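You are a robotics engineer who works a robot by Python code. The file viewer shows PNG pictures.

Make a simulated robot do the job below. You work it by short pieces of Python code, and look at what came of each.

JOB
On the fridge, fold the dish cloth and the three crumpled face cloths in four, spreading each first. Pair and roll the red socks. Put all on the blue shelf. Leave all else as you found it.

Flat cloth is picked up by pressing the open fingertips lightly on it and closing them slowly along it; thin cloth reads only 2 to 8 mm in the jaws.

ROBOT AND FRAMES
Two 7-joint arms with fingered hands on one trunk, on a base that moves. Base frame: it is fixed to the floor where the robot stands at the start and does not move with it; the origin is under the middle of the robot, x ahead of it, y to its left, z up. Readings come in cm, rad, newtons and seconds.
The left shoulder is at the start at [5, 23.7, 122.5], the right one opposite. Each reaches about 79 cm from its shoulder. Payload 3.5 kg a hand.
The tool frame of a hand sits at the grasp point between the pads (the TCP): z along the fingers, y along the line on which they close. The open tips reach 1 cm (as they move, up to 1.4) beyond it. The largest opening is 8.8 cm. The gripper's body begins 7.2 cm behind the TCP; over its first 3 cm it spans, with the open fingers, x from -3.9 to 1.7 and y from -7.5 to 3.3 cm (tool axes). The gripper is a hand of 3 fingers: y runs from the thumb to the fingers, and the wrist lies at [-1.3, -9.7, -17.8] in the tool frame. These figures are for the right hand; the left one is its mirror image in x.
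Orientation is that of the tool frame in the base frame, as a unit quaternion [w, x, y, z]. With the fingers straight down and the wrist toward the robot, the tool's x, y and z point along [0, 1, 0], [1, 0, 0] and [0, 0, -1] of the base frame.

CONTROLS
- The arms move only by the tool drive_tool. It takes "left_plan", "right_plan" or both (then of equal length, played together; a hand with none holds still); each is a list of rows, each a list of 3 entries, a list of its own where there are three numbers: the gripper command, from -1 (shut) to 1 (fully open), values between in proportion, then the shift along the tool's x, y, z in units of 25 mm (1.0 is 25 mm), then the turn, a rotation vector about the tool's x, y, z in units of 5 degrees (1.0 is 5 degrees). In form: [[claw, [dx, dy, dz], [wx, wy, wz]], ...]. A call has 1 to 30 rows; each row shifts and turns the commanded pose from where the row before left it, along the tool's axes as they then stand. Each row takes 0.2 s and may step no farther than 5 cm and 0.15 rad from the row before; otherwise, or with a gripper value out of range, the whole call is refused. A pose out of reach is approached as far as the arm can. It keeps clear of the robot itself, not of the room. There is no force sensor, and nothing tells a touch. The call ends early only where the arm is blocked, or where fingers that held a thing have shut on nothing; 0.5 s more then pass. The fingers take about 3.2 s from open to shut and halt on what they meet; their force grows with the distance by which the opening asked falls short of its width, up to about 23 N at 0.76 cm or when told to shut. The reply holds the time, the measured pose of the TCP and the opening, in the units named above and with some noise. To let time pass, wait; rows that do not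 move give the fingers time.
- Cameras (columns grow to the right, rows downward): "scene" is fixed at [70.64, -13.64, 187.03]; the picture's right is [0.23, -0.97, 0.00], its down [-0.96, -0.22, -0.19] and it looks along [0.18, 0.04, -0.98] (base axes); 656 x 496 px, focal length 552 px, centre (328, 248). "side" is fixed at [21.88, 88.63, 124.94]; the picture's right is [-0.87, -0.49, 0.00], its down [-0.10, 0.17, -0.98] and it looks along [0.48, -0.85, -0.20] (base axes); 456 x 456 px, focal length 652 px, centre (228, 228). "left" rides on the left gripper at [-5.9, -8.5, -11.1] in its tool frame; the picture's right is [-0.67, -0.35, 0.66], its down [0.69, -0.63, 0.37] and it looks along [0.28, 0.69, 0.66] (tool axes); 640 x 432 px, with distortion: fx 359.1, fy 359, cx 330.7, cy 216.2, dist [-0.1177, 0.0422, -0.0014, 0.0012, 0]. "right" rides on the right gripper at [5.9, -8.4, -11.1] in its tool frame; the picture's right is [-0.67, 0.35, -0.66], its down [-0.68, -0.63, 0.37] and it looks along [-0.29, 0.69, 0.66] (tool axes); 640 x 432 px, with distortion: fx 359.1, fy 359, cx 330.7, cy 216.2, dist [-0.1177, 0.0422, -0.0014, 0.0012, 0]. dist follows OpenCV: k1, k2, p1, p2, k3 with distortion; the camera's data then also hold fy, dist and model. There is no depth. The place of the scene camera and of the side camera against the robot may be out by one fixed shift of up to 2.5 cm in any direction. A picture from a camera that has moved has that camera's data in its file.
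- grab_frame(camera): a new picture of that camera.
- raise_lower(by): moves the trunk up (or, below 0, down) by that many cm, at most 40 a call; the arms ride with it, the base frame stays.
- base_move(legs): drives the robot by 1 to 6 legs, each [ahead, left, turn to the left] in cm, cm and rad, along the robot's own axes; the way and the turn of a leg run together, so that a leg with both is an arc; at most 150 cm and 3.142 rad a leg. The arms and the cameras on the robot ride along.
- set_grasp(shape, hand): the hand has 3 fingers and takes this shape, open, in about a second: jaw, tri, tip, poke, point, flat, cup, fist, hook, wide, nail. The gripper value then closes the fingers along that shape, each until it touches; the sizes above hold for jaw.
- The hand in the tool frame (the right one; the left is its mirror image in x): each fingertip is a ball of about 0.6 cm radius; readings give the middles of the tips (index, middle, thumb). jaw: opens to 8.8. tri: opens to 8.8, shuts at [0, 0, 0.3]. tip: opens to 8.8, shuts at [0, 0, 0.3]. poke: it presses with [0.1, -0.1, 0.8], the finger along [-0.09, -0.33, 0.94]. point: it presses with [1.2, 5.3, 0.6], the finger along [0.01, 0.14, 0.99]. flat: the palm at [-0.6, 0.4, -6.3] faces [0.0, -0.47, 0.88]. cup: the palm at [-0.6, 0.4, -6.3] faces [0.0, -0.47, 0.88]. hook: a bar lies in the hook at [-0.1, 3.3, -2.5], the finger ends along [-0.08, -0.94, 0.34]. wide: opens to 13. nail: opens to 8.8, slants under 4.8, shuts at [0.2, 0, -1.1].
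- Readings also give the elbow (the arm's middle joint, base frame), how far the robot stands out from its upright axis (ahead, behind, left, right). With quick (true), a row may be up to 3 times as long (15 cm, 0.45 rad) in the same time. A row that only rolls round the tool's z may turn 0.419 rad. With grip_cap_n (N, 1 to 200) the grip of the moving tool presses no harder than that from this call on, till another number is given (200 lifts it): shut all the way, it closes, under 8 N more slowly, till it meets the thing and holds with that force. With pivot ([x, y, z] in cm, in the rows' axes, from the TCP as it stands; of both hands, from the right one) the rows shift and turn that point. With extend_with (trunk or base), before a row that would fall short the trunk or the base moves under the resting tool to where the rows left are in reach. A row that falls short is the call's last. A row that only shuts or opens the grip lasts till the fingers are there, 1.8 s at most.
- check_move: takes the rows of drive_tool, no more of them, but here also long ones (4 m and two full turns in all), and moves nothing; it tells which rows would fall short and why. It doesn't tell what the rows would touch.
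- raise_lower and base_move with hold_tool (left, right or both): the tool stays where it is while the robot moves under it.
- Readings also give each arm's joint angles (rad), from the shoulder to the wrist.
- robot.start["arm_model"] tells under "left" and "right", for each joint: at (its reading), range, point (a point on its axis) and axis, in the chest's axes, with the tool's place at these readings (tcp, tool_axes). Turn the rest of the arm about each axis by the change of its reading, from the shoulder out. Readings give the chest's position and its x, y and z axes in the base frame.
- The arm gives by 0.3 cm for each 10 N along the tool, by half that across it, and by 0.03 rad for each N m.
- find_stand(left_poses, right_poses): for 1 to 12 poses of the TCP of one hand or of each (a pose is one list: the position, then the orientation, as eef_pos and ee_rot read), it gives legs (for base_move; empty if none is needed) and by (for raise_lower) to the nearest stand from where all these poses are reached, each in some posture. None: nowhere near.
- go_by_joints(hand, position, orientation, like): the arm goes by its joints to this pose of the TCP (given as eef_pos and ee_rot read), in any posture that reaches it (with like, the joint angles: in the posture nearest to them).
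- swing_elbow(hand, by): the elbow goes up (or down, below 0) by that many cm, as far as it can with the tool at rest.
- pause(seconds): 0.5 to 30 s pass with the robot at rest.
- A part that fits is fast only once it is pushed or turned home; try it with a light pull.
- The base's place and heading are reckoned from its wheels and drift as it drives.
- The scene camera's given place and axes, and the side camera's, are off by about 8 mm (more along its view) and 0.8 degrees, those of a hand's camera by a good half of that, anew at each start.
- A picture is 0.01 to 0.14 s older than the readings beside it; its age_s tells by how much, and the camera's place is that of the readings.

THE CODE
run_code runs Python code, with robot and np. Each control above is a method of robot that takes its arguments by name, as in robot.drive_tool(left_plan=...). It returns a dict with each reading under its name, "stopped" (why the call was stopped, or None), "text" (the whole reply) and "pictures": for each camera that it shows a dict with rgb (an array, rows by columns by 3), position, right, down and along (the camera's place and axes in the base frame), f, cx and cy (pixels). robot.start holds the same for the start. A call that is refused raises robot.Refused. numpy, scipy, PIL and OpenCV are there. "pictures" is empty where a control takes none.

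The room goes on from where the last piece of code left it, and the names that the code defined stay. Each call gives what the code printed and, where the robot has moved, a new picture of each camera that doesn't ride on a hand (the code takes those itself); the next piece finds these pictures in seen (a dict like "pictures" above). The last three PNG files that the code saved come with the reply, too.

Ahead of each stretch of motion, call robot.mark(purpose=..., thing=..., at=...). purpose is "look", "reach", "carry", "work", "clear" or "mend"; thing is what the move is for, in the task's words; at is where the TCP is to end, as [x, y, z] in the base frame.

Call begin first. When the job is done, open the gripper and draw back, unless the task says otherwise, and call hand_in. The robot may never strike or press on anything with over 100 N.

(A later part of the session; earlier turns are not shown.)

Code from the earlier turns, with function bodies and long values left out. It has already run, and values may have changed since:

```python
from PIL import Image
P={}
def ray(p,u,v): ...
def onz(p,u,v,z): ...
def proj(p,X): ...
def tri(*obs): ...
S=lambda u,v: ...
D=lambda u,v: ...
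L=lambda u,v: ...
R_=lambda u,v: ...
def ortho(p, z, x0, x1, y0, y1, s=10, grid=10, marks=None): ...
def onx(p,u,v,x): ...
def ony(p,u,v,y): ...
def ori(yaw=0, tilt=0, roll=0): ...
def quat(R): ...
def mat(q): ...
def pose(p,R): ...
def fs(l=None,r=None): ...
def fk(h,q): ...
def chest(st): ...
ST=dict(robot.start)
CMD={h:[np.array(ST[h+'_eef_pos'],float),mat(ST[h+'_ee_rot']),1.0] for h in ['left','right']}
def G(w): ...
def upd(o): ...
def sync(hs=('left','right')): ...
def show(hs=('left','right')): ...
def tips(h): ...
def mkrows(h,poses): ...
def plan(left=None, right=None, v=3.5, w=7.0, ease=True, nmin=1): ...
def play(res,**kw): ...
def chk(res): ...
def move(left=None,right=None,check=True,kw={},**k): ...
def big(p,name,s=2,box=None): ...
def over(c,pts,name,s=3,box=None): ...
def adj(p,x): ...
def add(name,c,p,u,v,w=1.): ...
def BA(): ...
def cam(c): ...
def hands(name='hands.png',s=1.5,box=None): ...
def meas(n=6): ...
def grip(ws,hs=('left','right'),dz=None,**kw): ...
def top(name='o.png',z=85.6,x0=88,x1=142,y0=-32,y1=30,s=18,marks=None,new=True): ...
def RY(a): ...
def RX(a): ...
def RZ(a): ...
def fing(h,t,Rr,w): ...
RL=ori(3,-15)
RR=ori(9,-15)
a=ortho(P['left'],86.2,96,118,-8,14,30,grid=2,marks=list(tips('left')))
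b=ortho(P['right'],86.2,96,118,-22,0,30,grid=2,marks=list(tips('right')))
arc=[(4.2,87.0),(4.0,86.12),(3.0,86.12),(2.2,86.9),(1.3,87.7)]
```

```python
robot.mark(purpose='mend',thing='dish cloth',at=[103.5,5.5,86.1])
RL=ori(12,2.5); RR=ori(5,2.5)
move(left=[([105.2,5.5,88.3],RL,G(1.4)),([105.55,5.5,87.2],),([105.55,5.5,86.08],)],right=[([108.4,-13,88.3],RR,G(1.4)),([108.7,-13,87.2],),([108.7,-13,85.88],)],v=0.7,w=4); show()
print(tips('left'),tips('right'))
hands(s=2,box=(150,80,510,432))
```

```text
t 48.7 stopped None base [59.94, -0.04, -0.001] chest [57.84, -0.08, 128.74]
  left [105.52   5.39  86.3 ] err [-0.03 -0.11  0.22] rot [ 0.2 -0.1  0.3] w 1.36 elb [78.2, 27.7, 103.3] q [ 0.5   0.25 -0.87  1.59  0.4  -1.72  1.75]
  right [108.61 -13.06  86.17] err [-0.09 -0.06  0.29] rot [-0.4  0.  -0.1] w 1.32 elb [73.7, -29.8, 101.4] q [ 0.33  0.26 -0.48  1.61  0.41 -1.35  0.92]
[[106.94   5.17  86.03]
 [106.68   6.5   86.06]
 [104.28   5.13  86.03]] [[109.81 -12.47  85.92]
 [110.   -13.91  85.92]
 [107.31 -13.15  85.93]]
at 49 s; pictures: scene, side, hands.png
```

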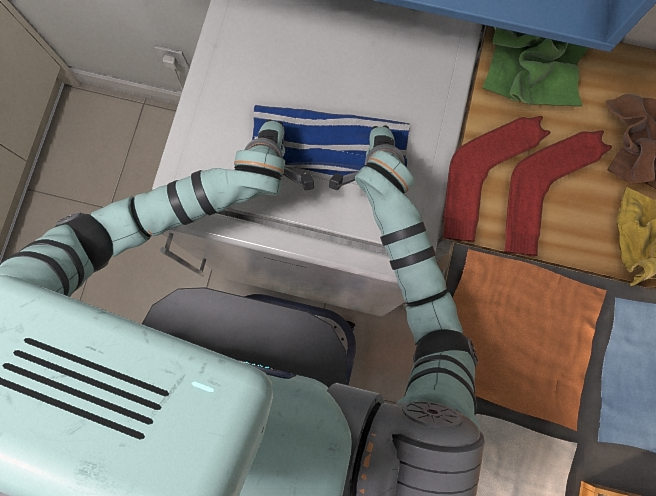

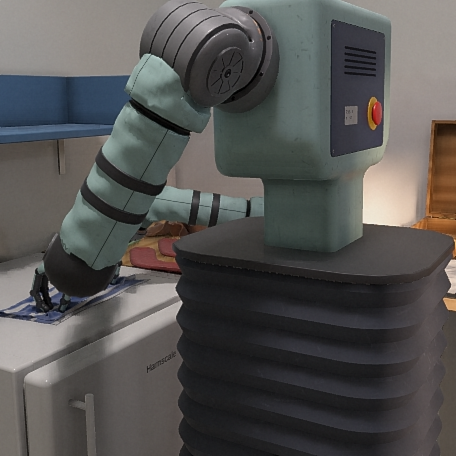

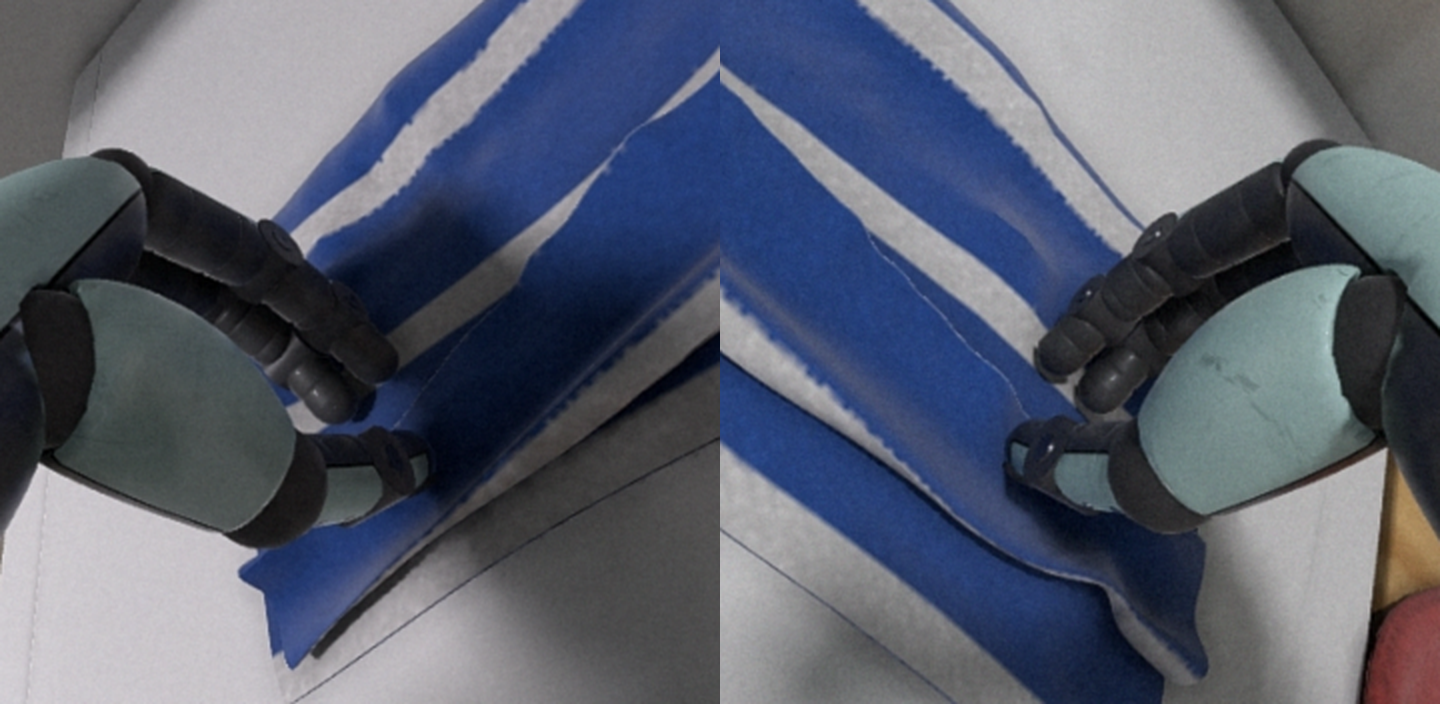

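```python
def spread(w0,w1,n,dl,dr,t0=0,t1=0.5,dz=0):
    res={'left':[],'right':[]}
    for h,yaw,d in (('left',12,dl),('right',5,dr)):
        p=CMD[h][0].copy(); u=np.array([np.cos(np.radians(yaw)),np.sin(np.radians(yaw)),0])
        for i in range(1,n+1):
            s=i/n; res[h].append((p+u*d*s+np.array([0,0,dz*s]),ori(yaw,t0+(t1-t0)*s),G(w0+(w1-w0)*s)))
    return play(res)
spread(1.4,4.6,8,-1.0,-1.3,0,0.3); show()
print(tips('left'),tips('right'))
hands(s=2,box=(150,80,510,432))
```

```text
t 50.8 stopped None base [59.94, -0.04, -0.001] chest [57.89, -0.08, 128.82]
  left [104.63   5.2   86.21] err [ 0.06 -0.09  0.13] rot [ 0.2 -0.1  0.3] w 4.78 elb [77.7, 27.6, 103.1] q [ 0.49  0.24 -0.86  1.6   0.43 -1.75  1.75]
  right [107.38 -13.17  86.1 ] err [-0.02 -0.06  0.22] rot [-0.3  0.  -0.1] w 4.8 elb [73.2, -30.2, 101.4] q [ 0.31  0.27 -0.48  1.65  0.46 -1.41  0.93]
[[107.65   5.28  85.89]
 [107.2    6.67  85.98]
 [101.42   4.51  85.91]] [[110.14 -12.44  85.82]
 [110.27 -13.93  85.86]
 [104.12 -13.47  85.91]]
at 51 s; pictures: scene, side, hands.png
```

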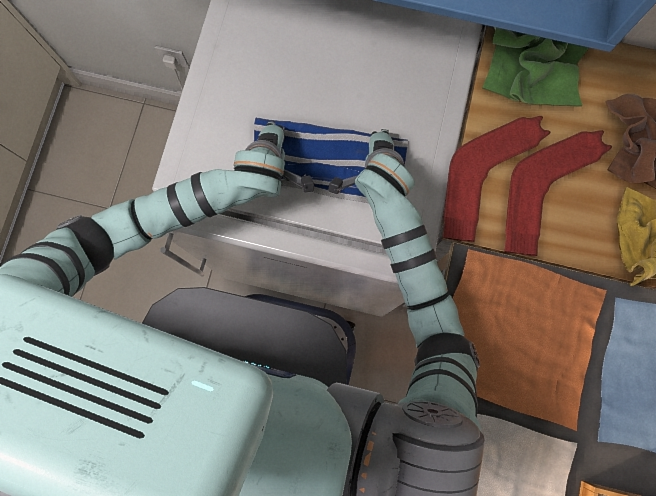

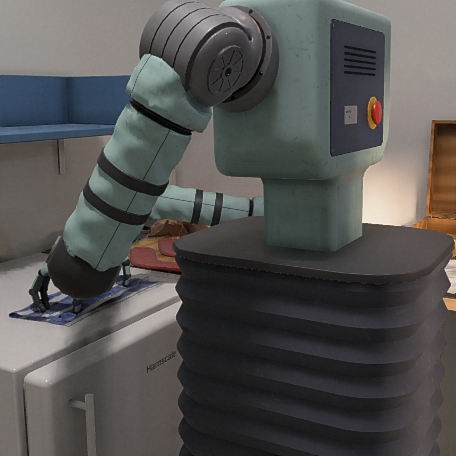

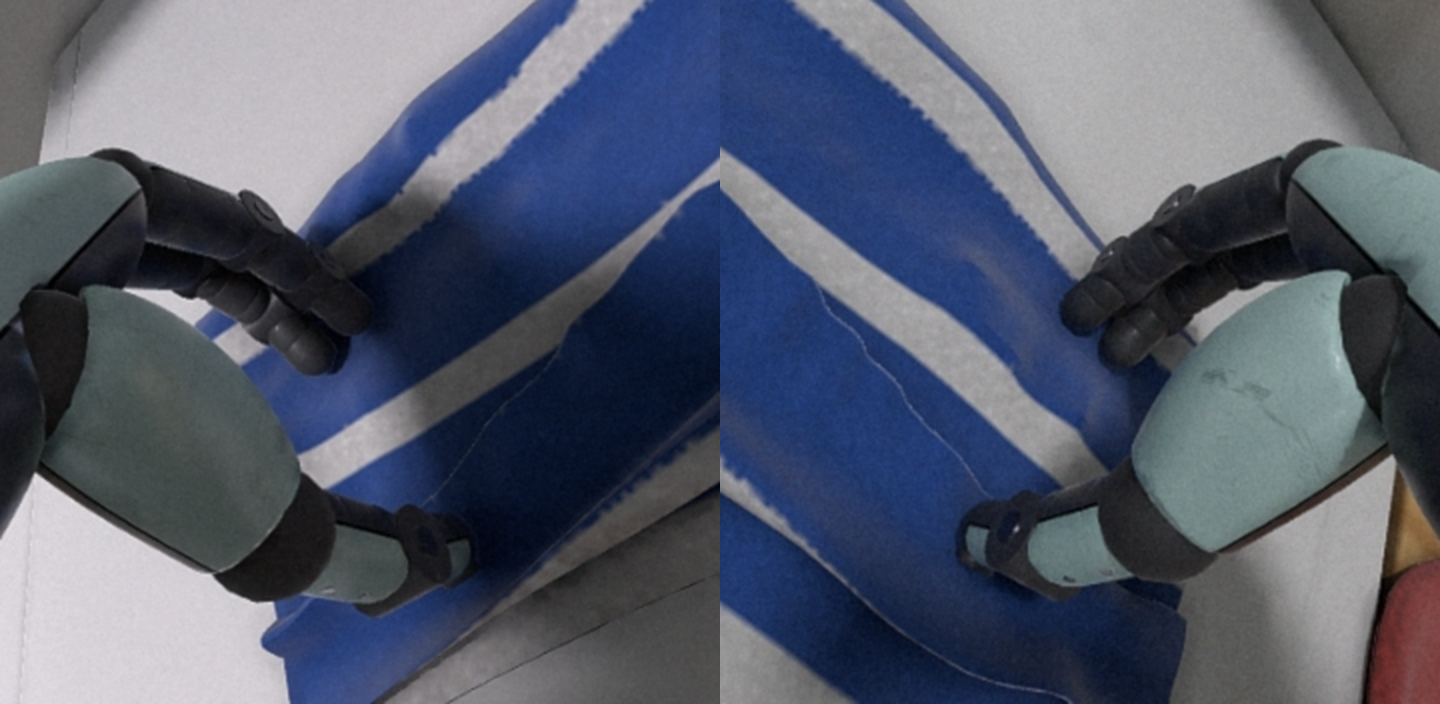

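```python
move(left=[(CMD['left'][0]+[0,0,-.05],ori(12,-1.3))],right=[(CMD['right'][0]+[0,0,-.05],ori(5,-1.3))],ease=False,nmin=2); show()
print(tips('left'),tips('right'))
spread(4.6,6.6,5,-0.7,-0.9,-1.3,-1.0); show()
print(tips('left'),tips('right'))
hands(s=2,box=(150,80,510,432))
```

```text
t 51.7 stopped None base [59.94, -0.04, -0.001] chest [57.86, -0.08, 128.82]
  left [104.66   5.22  86.21] err [ 0.09 -0.07  0.18] rot [ 0.2 -0.3  0.3] w 4.52 elb [77.9, 27.4, 103.1] q [ 0.49  0.23 -0.84  1.59  0.46 -1.76  1.73]
  right [107.37 -13.17  86.1 ] err [-0.03 -0.06  0.27] rot [-0.3 -0.1 -0.1] w 3.22 elb [73.6, -29.9, 101.5] q [ 0.32  0.26 -0.48  1.64  0.48 -1.44  0.93]
[[107.44   5.25  85.89]
 [107.18   6.67  85.88]
 [101.8    4.61  85.98]] [[109.27 -12.46  85.7 ]
 [109.56 -13.91  85.72]
 [105.08 -13.4   85.96]]
t 53.2 stopped None base [59.93, -0.04, -0.001] chest [57.78, -0.11, 128.82]
  left [103.89   5.09  86.22] err [ 0.   -0.06  0.19] rot [ 0.3 -0.5  0.3] w 7.22 elb [77.31, 27.4, 102.8] q [ 0.47  0.23 -0.85  1.62  0.45 -1.77  1.74]
  right [106.45 -13.28  86.11] err [-0.06 -0.09  0.28] rot [-0.4  0.2 -0.1] w 6.8 elb [72.8, -30.1, 101.2] q [ 0.3   0.27 -0.48  1.67  0.47 -1.45  0.94]
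[[108.01   5.49  85.88]
 [107.88   6.9   85.86]
 [ 99.61   4.08  86.06]] [[110.65 -12.43  85.67]
 [110.89 -13.83  85.8 ]
 [102.56 -13.57  85.92]]
at 53 s; pictures: scene, side, hands.png
```

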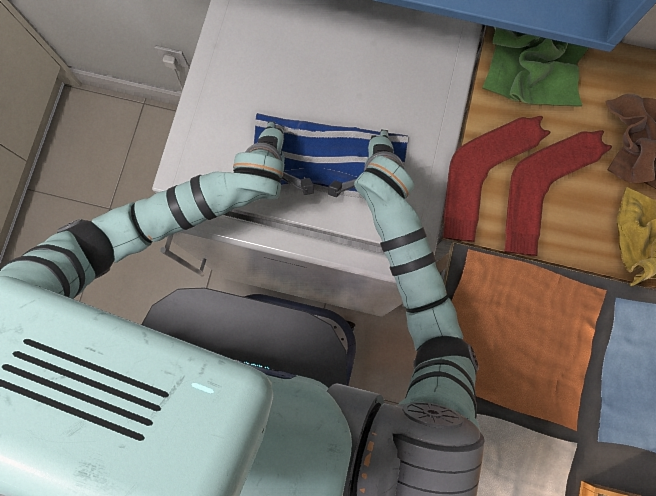

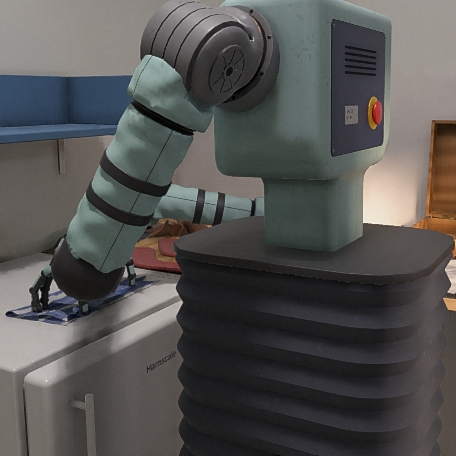

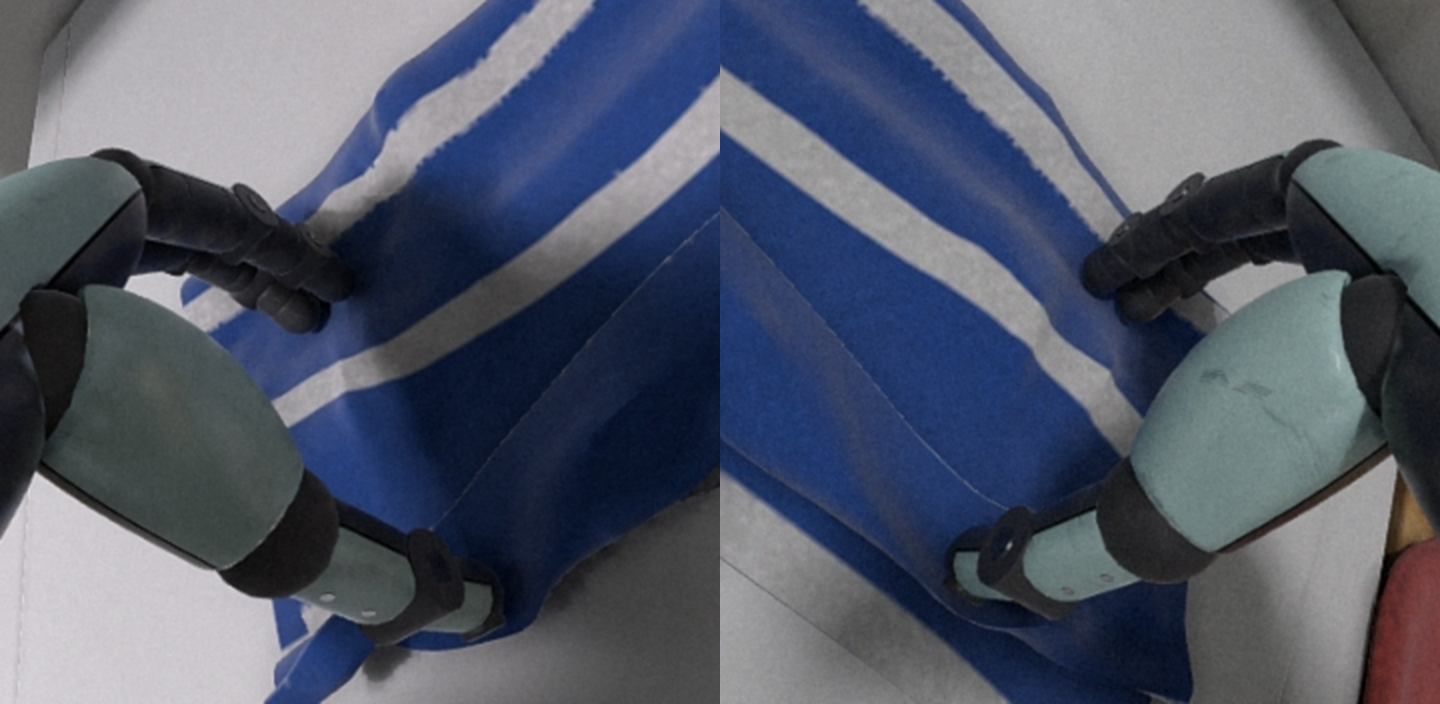

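```python
spread(7.0,8.8,5,-0.8,-1.0,-1.0,-0.8); show()
print(tips('left'),tips('right'))
hands(s=1.2); top(z=86,x1=120,s=22,y0=-25,y1=20)
big(cam('side'),'side.png',8,(0,260,170,340))
```

```text
t 56.1 stopped None base [59.94, -0.04, -0.001] chest [57.85, -0.1, 128.81]
  left [103.16   4.95  86.1 ] err [ 0.06 -0.03  0.07] rot [ 0.3 -0.1  0.3] w 8.16 elb [76.8, 27.4, 102.5] q [ 0.45  0.23 -0.85  1.64  0.44 -1.79  1.75]
  right [105.46 -13.35  86.03] err [-0.05 -0.07  0.2 ] rot [-0.3 -0.2 -0.1] w 8.78 elb [71.7, -30.4, 100.9] q [ 0.26  0.27 -0.48  1.71  0.46 -1.45  0.94]
[[108.01   5.51  85.87]
 [108.27   7.    85.89]
 [ 98.48   3.93  85.95]] [[110.29 -12.39  85.78]
 [110.91 -13.77  85.7 ]
 [100.47 -13.8   86.  ]]
at 56 s; pictures: scene, side, hands.png, o.png, side.png
```

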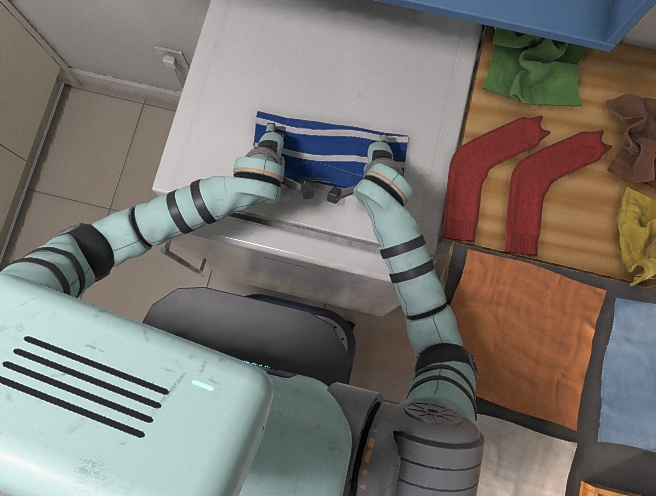

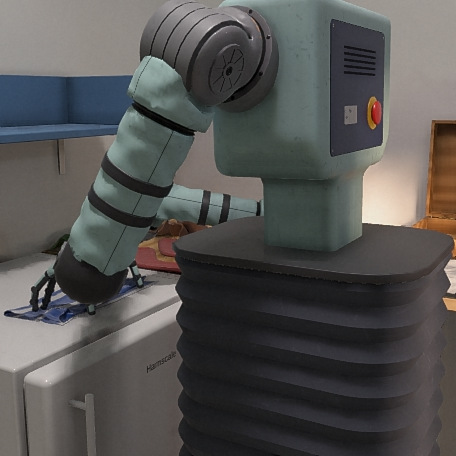

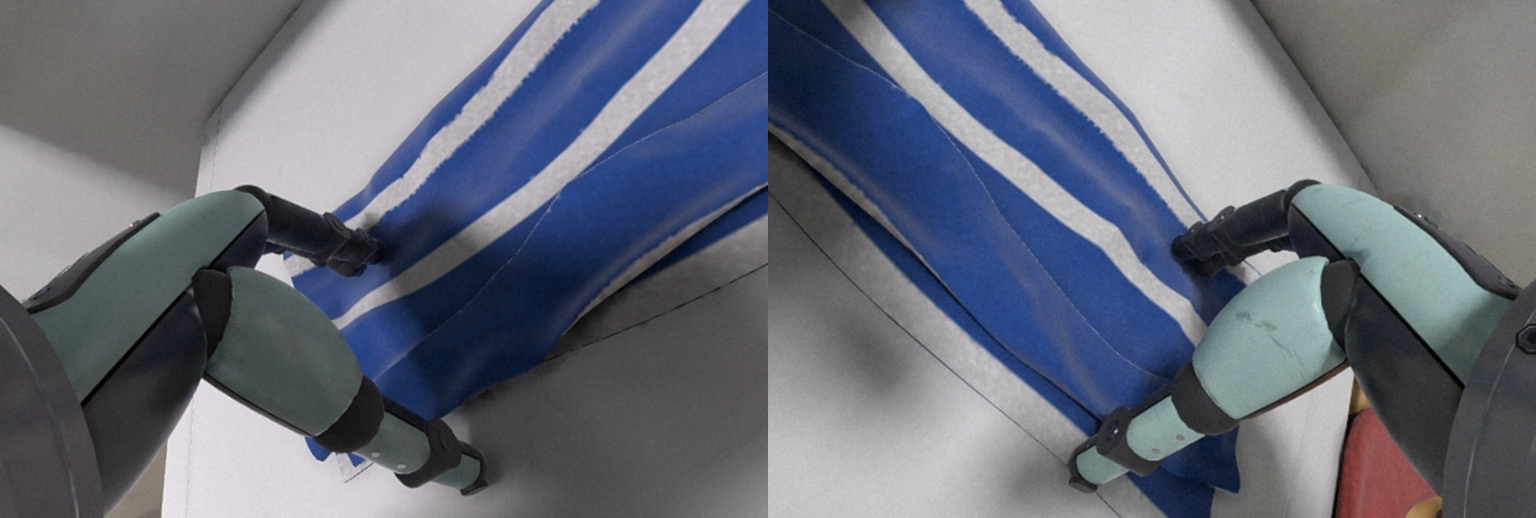

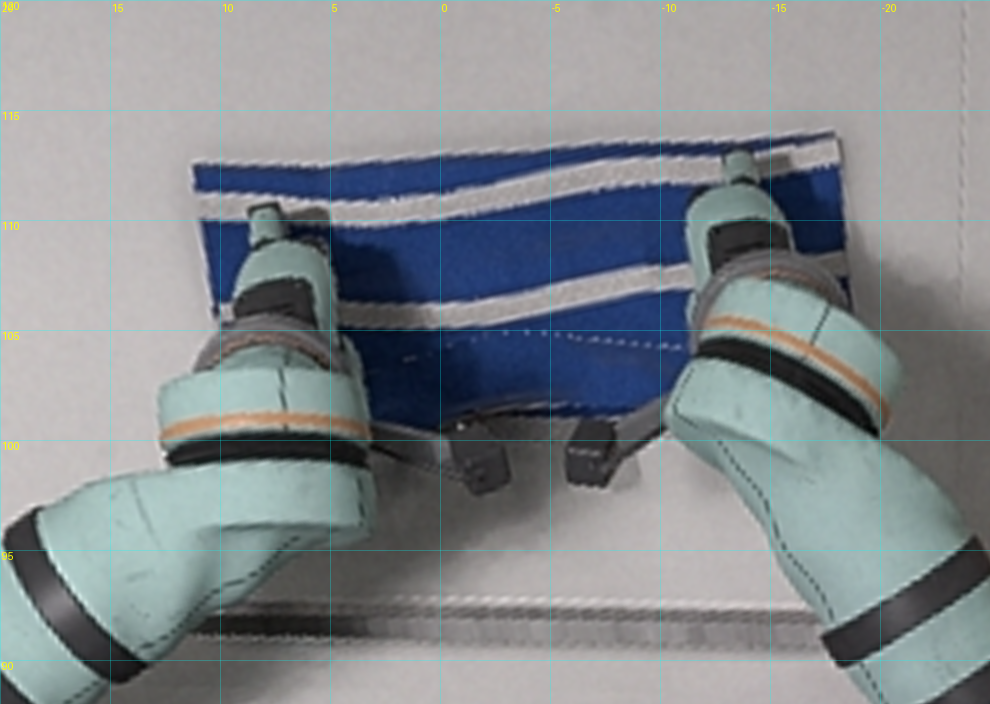

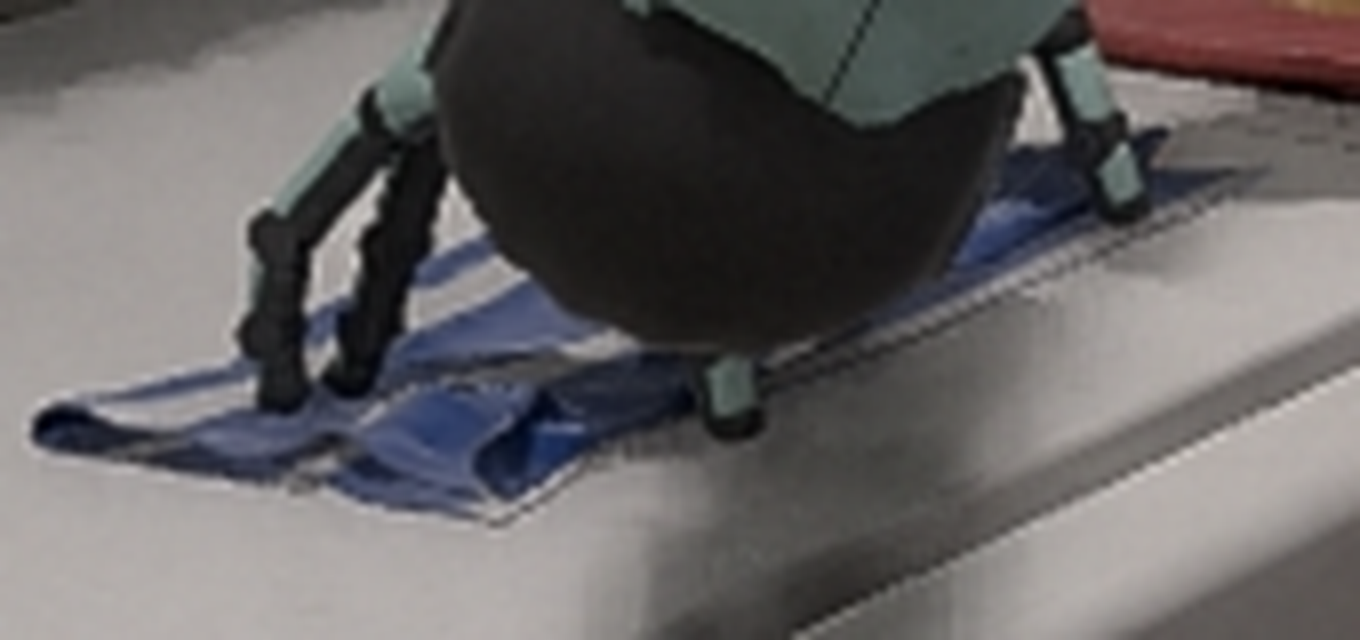

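```python
robot.mark(purpose='mend',thing='dish cloth',at=[111,7.2,86.1])
RL=ori(-87,1.5); RR=ori(93,1.5)
move(left=[([103.5,5.2,89],ori(5),G(5)),([109,7,90],ori(-60)),([111,7.2,87.6],RL)],right=[([105.8,-13.4,89],ori(12),G(5)),([110.5,-14,90],ori(66)),([112.3,-14,87.6],RR)],v=2,w=7); show()
print(tips('left'),tips('right'))
top(z=86,x1=120,s=22,y0=-25,y1=20)
hands(s=1.2)
```

```text
t 60.4 stopped None base [59.93, -0.04, -0.001] chest [58.06, -0.07, 128.8]
  left [111.04   7.13  87.73] err [ 0.04 -0.07  0.13] rot [ 0.2 -0.3  0.6] w 4.96 elb [87.6, 31.6, 113.3] q [ 0.91  0.48 -0.98  1.02  1.94 -1.14 -0.82]
  right [112.3  -14.08  87.85] err [ 0.   -0.08  0.25] rot [ 0.1 -0.   0.1] w 5.12 elb [86.4, -30.6, 111.3] q [ 0.82  0.39 -0.52  0.84  1.85 -1.57 -0.99]
[[110.67   3.99  87.52]
 [112.13   4.08  87.5 ]
 [110.79  10.35  87.5 ]] [[111.65 -10.93  87.49]
 [113.04 -10.94  87.55]
 [112.48 -17.19  87.42]]
at 60 s; pictures: scene, side, o.png, hands.png
```

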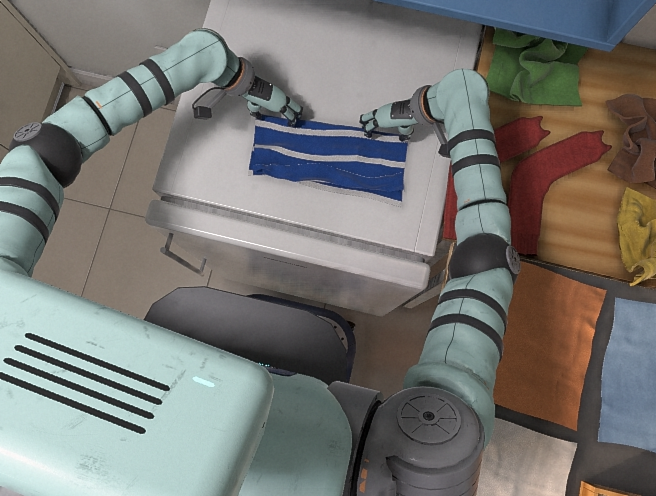

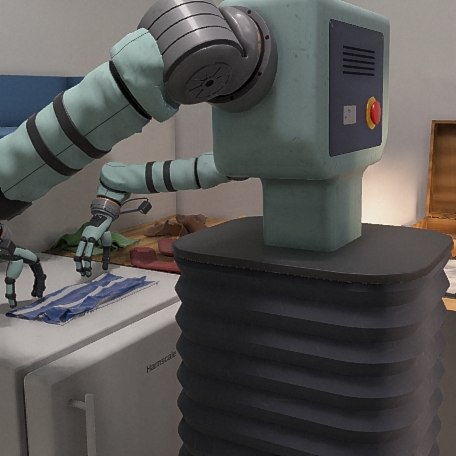

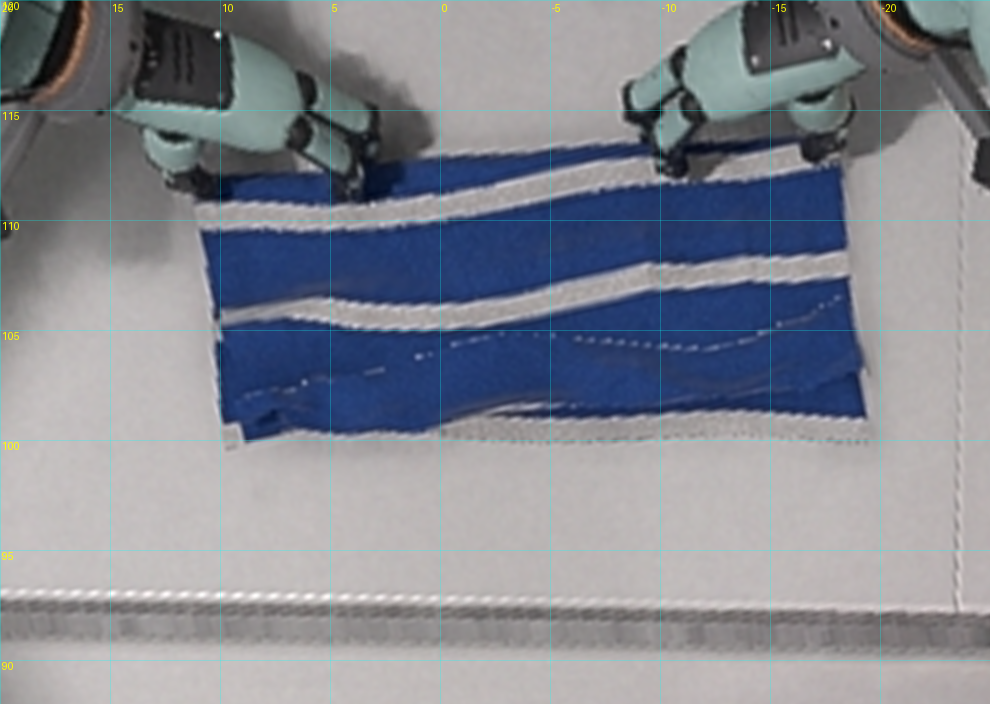

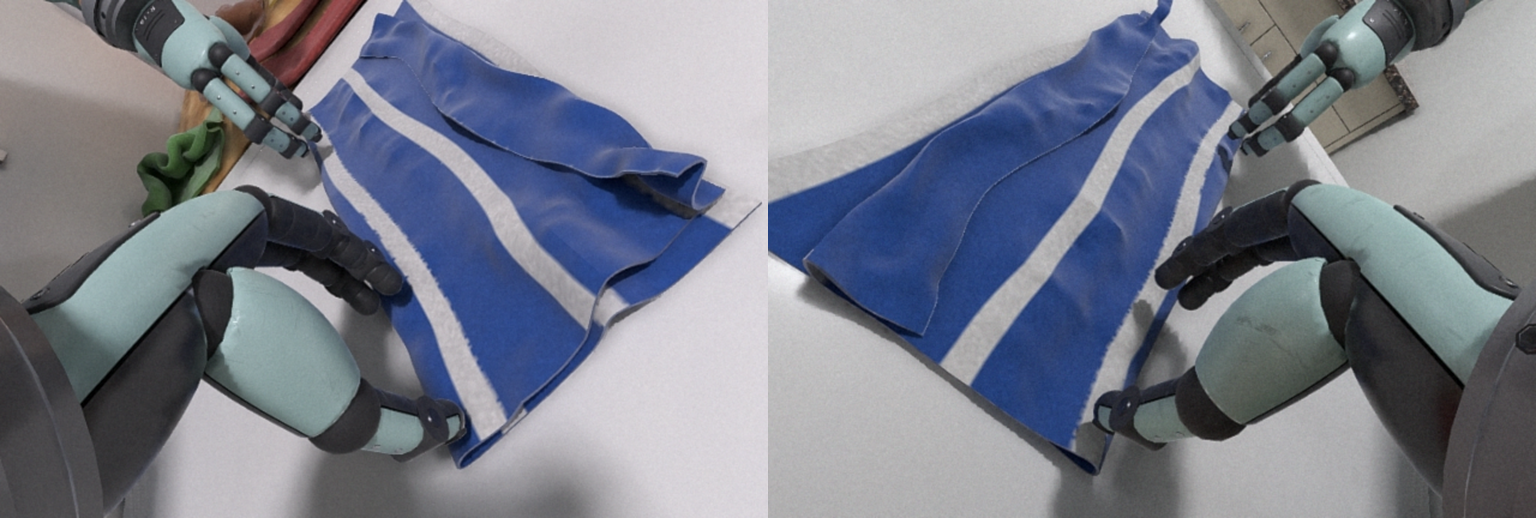

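```python
move(left=[([110.6,7.2,86.8],),([110.6,7.2,85.95],)],right=[([112,-14,86.6],),([112,-14,85.72],)],v=0.7); show()
print(tips('left'),tips('right'))
grip([4.6,4.2,3.8,3.4,3.0,2.6,2.2,1.8,1.4,0,0]); show(); print(ST['left_fingertips'],ST['right_fingertips'])
hands(s=1.2)
```

```text
t 61.9 stopped None base [59.93, -0.04, -0.001] chest [57.89, -0.06, 128.81]
  left [110.64   7.11  86.25] err [ 0.04 -0.09  0.3 ] rot [ 0.4 -0.3  0.1] w 4.96 elb [87.3, 30.9, 112.6] q [ 0.89  0.45 -0.98  0.98  1.94 -1.13 -0.87]
  right [111.95 -14.    86.14] err [-0.05  0.    0.42] rot [-0.1 -0.2  0.1] w 5.12 elb [86.3, -29.9, 110.9] q [ 0.81  0.36 -0.52  0.78  1.82 -1.54 -1.05]
[[110.24   3.97  86.03]
 [111.71   4.05  86.02]
 [110.42  10.33  86.02]] [[111.3  -10.85  85.76]
 [112.69 -10.86  85.83]
 [112.14 -17.14  85.74]]
t 67.1 stopped None base [59.94, -0.04, -0.001] chest [58.01, -0.06, 128.8]
  left [110.63   7.12  86.15] err [ 0.03 -0.08  0.2 ] rot [ 0.1 -0.3  0.1] w 0.74 elb [87.3, 31.0, 112.5] q [ 0.89  0.45 -0.98  0.98  1.94 -1.13 -0.87]
  right [111.96 -14.01  85.96] err [-0.04 -0.01  0.24] rot [ 0.1 -0.  -0. ] w 0.78 elb [86.3, -29.9, 110.9] q [ 0.81  0.36 -0.52  0.77  1.82 -1.54 -1.06]
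[[-0.26, 0.86, 0.15], [0.93, 0.76, 0.13], [-0.06, -0.24, 0.0]] [[0.28, 0.77, 0.12], [-0.93, 0.9, 0.24], [-0.22, -0.04, -0.05]]
at 67 s; pictures: scene, side, hands.png
```

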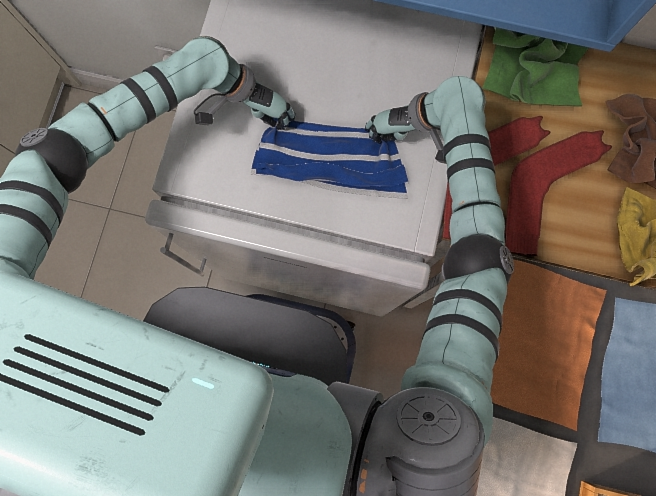

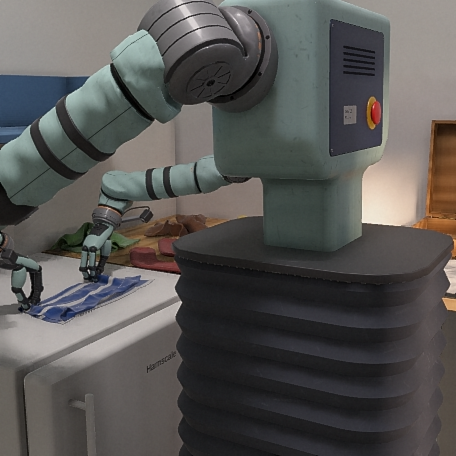

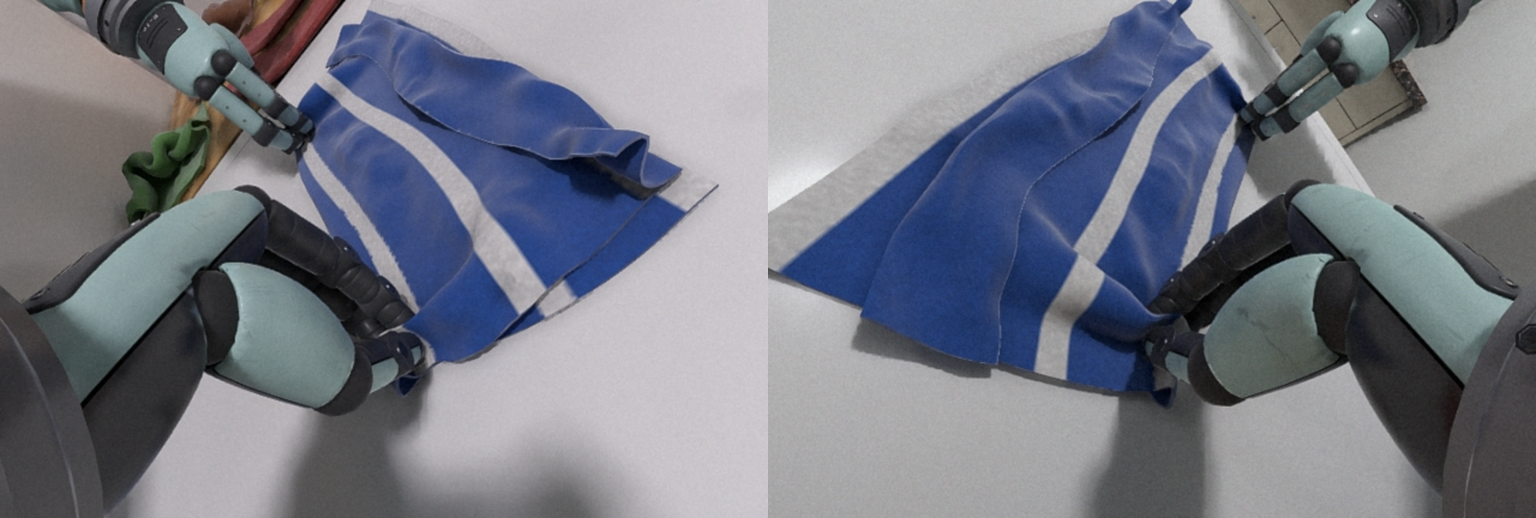

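```python
robot.mark(purpose='mend',thing='dish cloth',at=[107,7,103])
move(left=[([109.5,7.0,91],RY(15)@RL),([106,6.8,103],RY(45)@RL)],right=[([110.5,-13.9,91],RY(15)@RR),([106.5,-13.9,103],RY(45)@RR)],v=1.8); show(); print(ST['left_fingertips'],ST['right_fingertips'])
hands(s=1.2)
big(cam('side'),'side.png',6,(0,160,200,340))
```

```text
t 70.1 stopped None base [59.94, -0.04, -0.001] chest [57.9, -0.07, 128.83]
  left [105.96   6.71 103.13] err [-0.04 -0.09  0.13] rot [ 0.  -0.4  0.3] w 0.0 elb [80.7, 42.3, 113.1] q [ 0.66  0.82 -0.87  2.1   0.83 -0.93 -0.22]
  right [106.43 -13.89 103.23] err [-0.07  0.01  0.23] rot [-0.1  0.  -0.1] w 0.56 elb [74.3, -40.8, 106.8] q [ 0.36  0.66 -0.38  2.08  1.26 -1.24 -0.81]
[[-0.52, 0.62, 0.36], [0.89, 0.4, 0.2], [-0.26, -0.31, 0.1]] [[0.74, 0.67, 0.29], [-0.98, 0.88, 0.19], [-0.08, -0.16, -0.15]]
at 71 s; pictures: scene, side, hands.png, side.png
```

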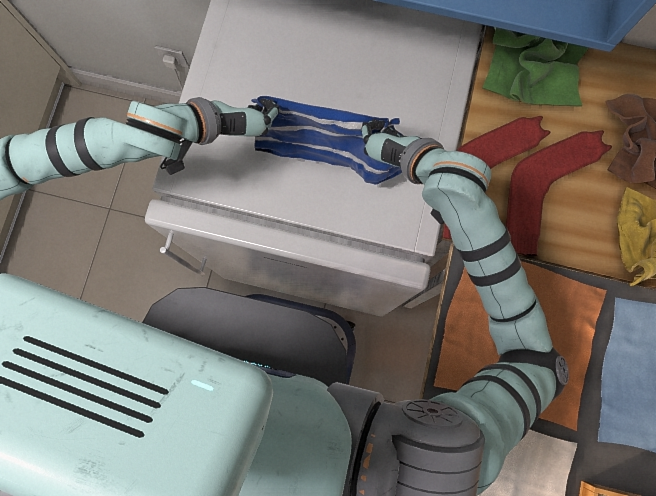

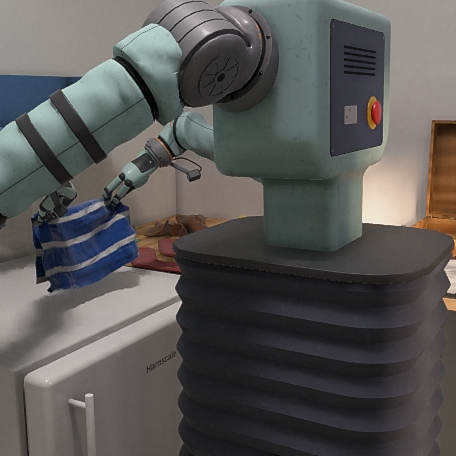

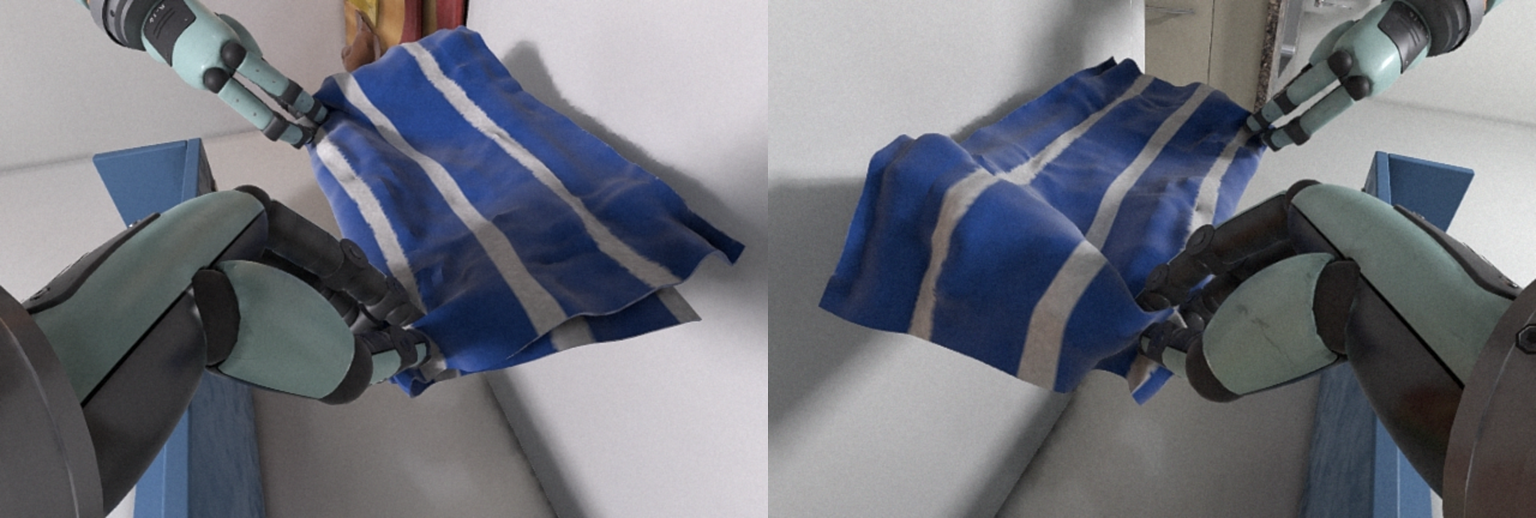

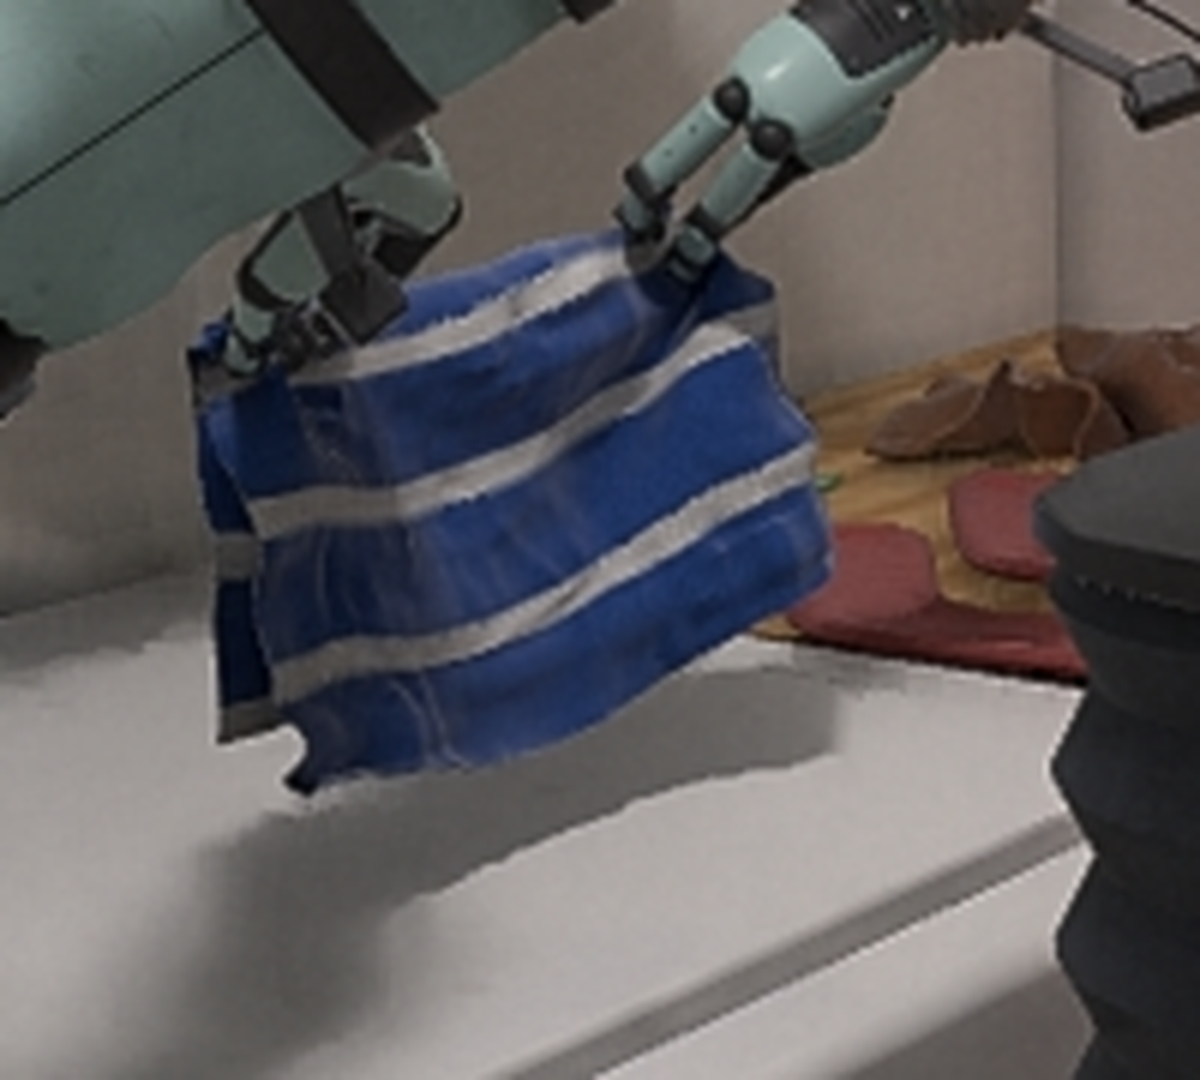

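```python
robot.mark(purpose='work',thing='dish cloth',at=[112.5,7,86.3])
RL=ori(-90,1.5); RR=ori(90,1.5)
move(left=[([97,6.8,102],RY(40)@RL)],right=[([97,-13.9,102],RY(40)@RR)],v=2)
move(left=[([101.5,6.8,97.5],RY(33)@RL),([107.5,6.8,91],RY(16)@RL),([112.5,6.8,86.6],RL)],right=[([101.5,-13.9,97.5],RY(33)@RR),([107.5,-13.9,91],RY(16)@RR),([112.5,-13.9,86.45],RR)],v=1.6); show()
hands(s=1.2); top(z=86,x1=120,s=22,y0=-25,y1=20)
```

```text
t 76.4 stopped None base [59.93, -0.04, -0.001] chest [58.09, -0.09, 128.77]
  left [112.55   6.7   86.72] err [ 0.05 -0.1   0.12] rot [ 0.2 -0.5  0.2] w 0.0 elb [88.8, 28.5, 113.8] q [ 0.96  0.39 -0.99  0.81  2.05 -1.19 -0.99]
  right [112.45 -13.96  86.69] err [-0.05 -0.06  0.24] rot [-0.2 -0.1 -0.3] w 0.56 elb [86.0, -30.6, 110.8] q [ 0.8   0.38 -0.53  0.83  1.81 -1.5  -0.98]
at 77 s; pictures: scene, side, hands.png, o.png
```

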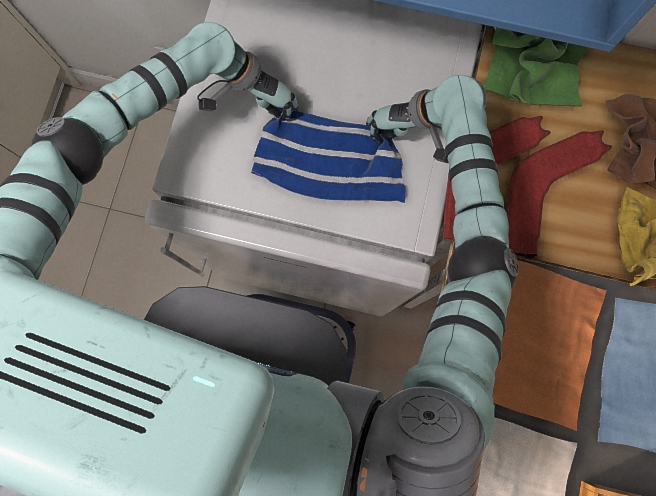

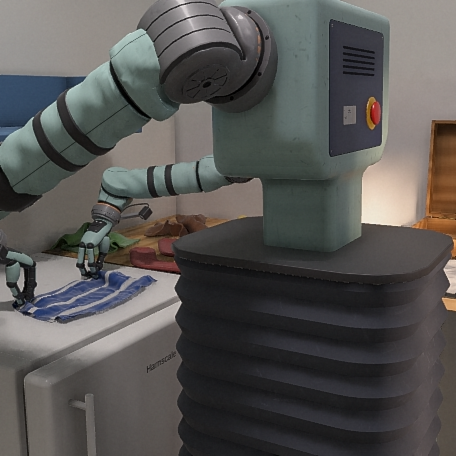

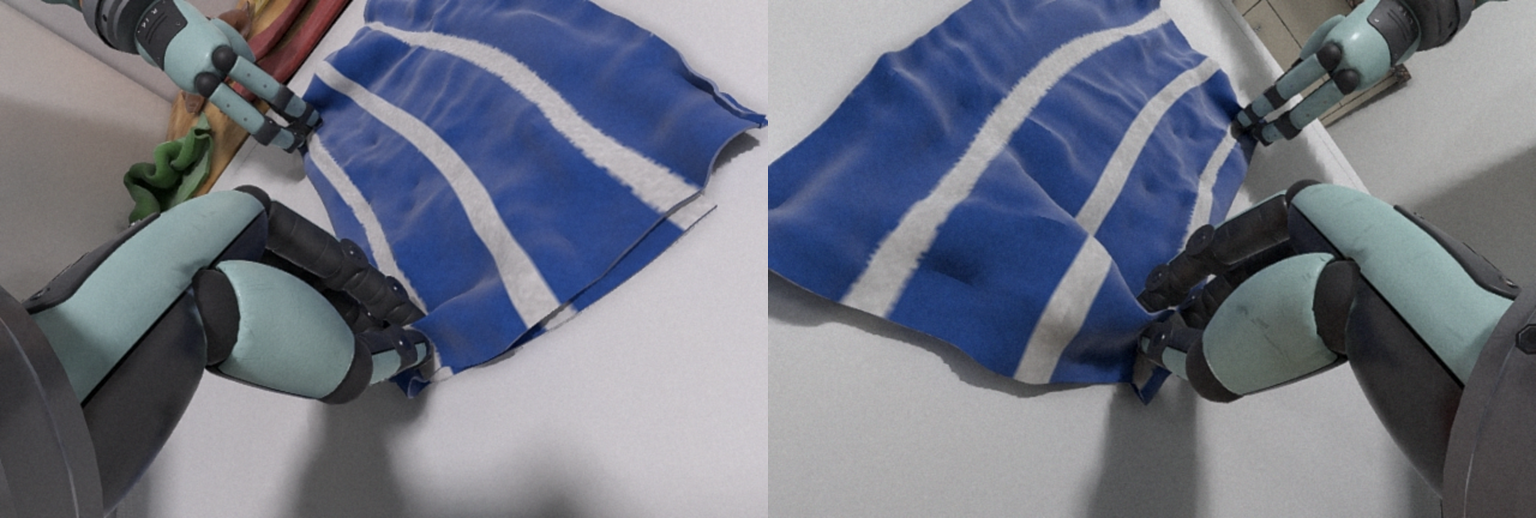

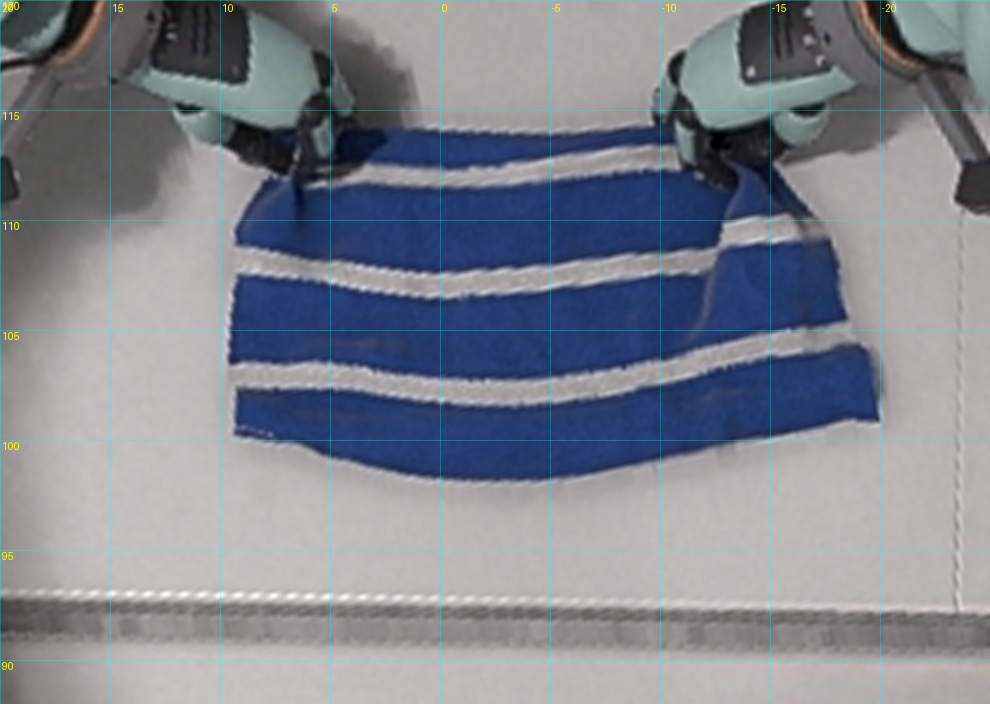

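```python
def unpinch(spec,w1=5,n=10,w0=1.2):
    # spec: hand -> (z, shift vector)
    res={}
    for h,(z,d) in spec.items():
        p,Rr,g=CMD[h]; p=np.array([p[0],p[1],z]); d=np.array(d,float)
        res[h]=[(p,Rr,g)]+[(p+d*i/n,Rr,G(w0+(w1-w0)*i/n)) for i in range(n+1)]
    return play(res)
robot.mark(purpose='clear',thing='dish cloth',at=[112.5,8.8,86.1])
unpinch({'left':(86.05,[0,1.8,0]),'right':(85.85,[0,-1.8,0])},w1=4.8,n=9); show(); print(tips('left'),tips('right'))
hands(s=1.2); top(z=86,x1=120,s=22,y0=-25,y1=20)
```

```text
t 79.9 stopped None base [59.94, -0.04, -0.001] chest [58.05, -0.06, 128.77]
  left [112.58   8.55  86.27] err [ 0.08 -0.05  0.22] rot [ 0.2 -0.5  0.2] w 4.92 elb [88.4, 29.4, 113.6] q [ 0.95  0.41 -0.98  0.8   2.06 -1.21 -1.02]
  right [112.48 -15.76  86.1 ] err [-0.02 -0.06  0.25] rot [-0.4 -0.2 -0.5] w 5.08 elb [85.9, -31.1, 110.9] q [ 0.8   0.4  -0.52  0.8   1.82 -1.51 -1.03]
[[112.01   5.69  85.93]
 [113.47   5.5   85.91]
 [112.62  11.72  85.88]] [[112.05 -12.83  85.87]
 [113.37 -12.83  85.92]
 [112.46 -19.27  85.86]]
at 80 s; pictures: scene, side, hands.png, o.png
```

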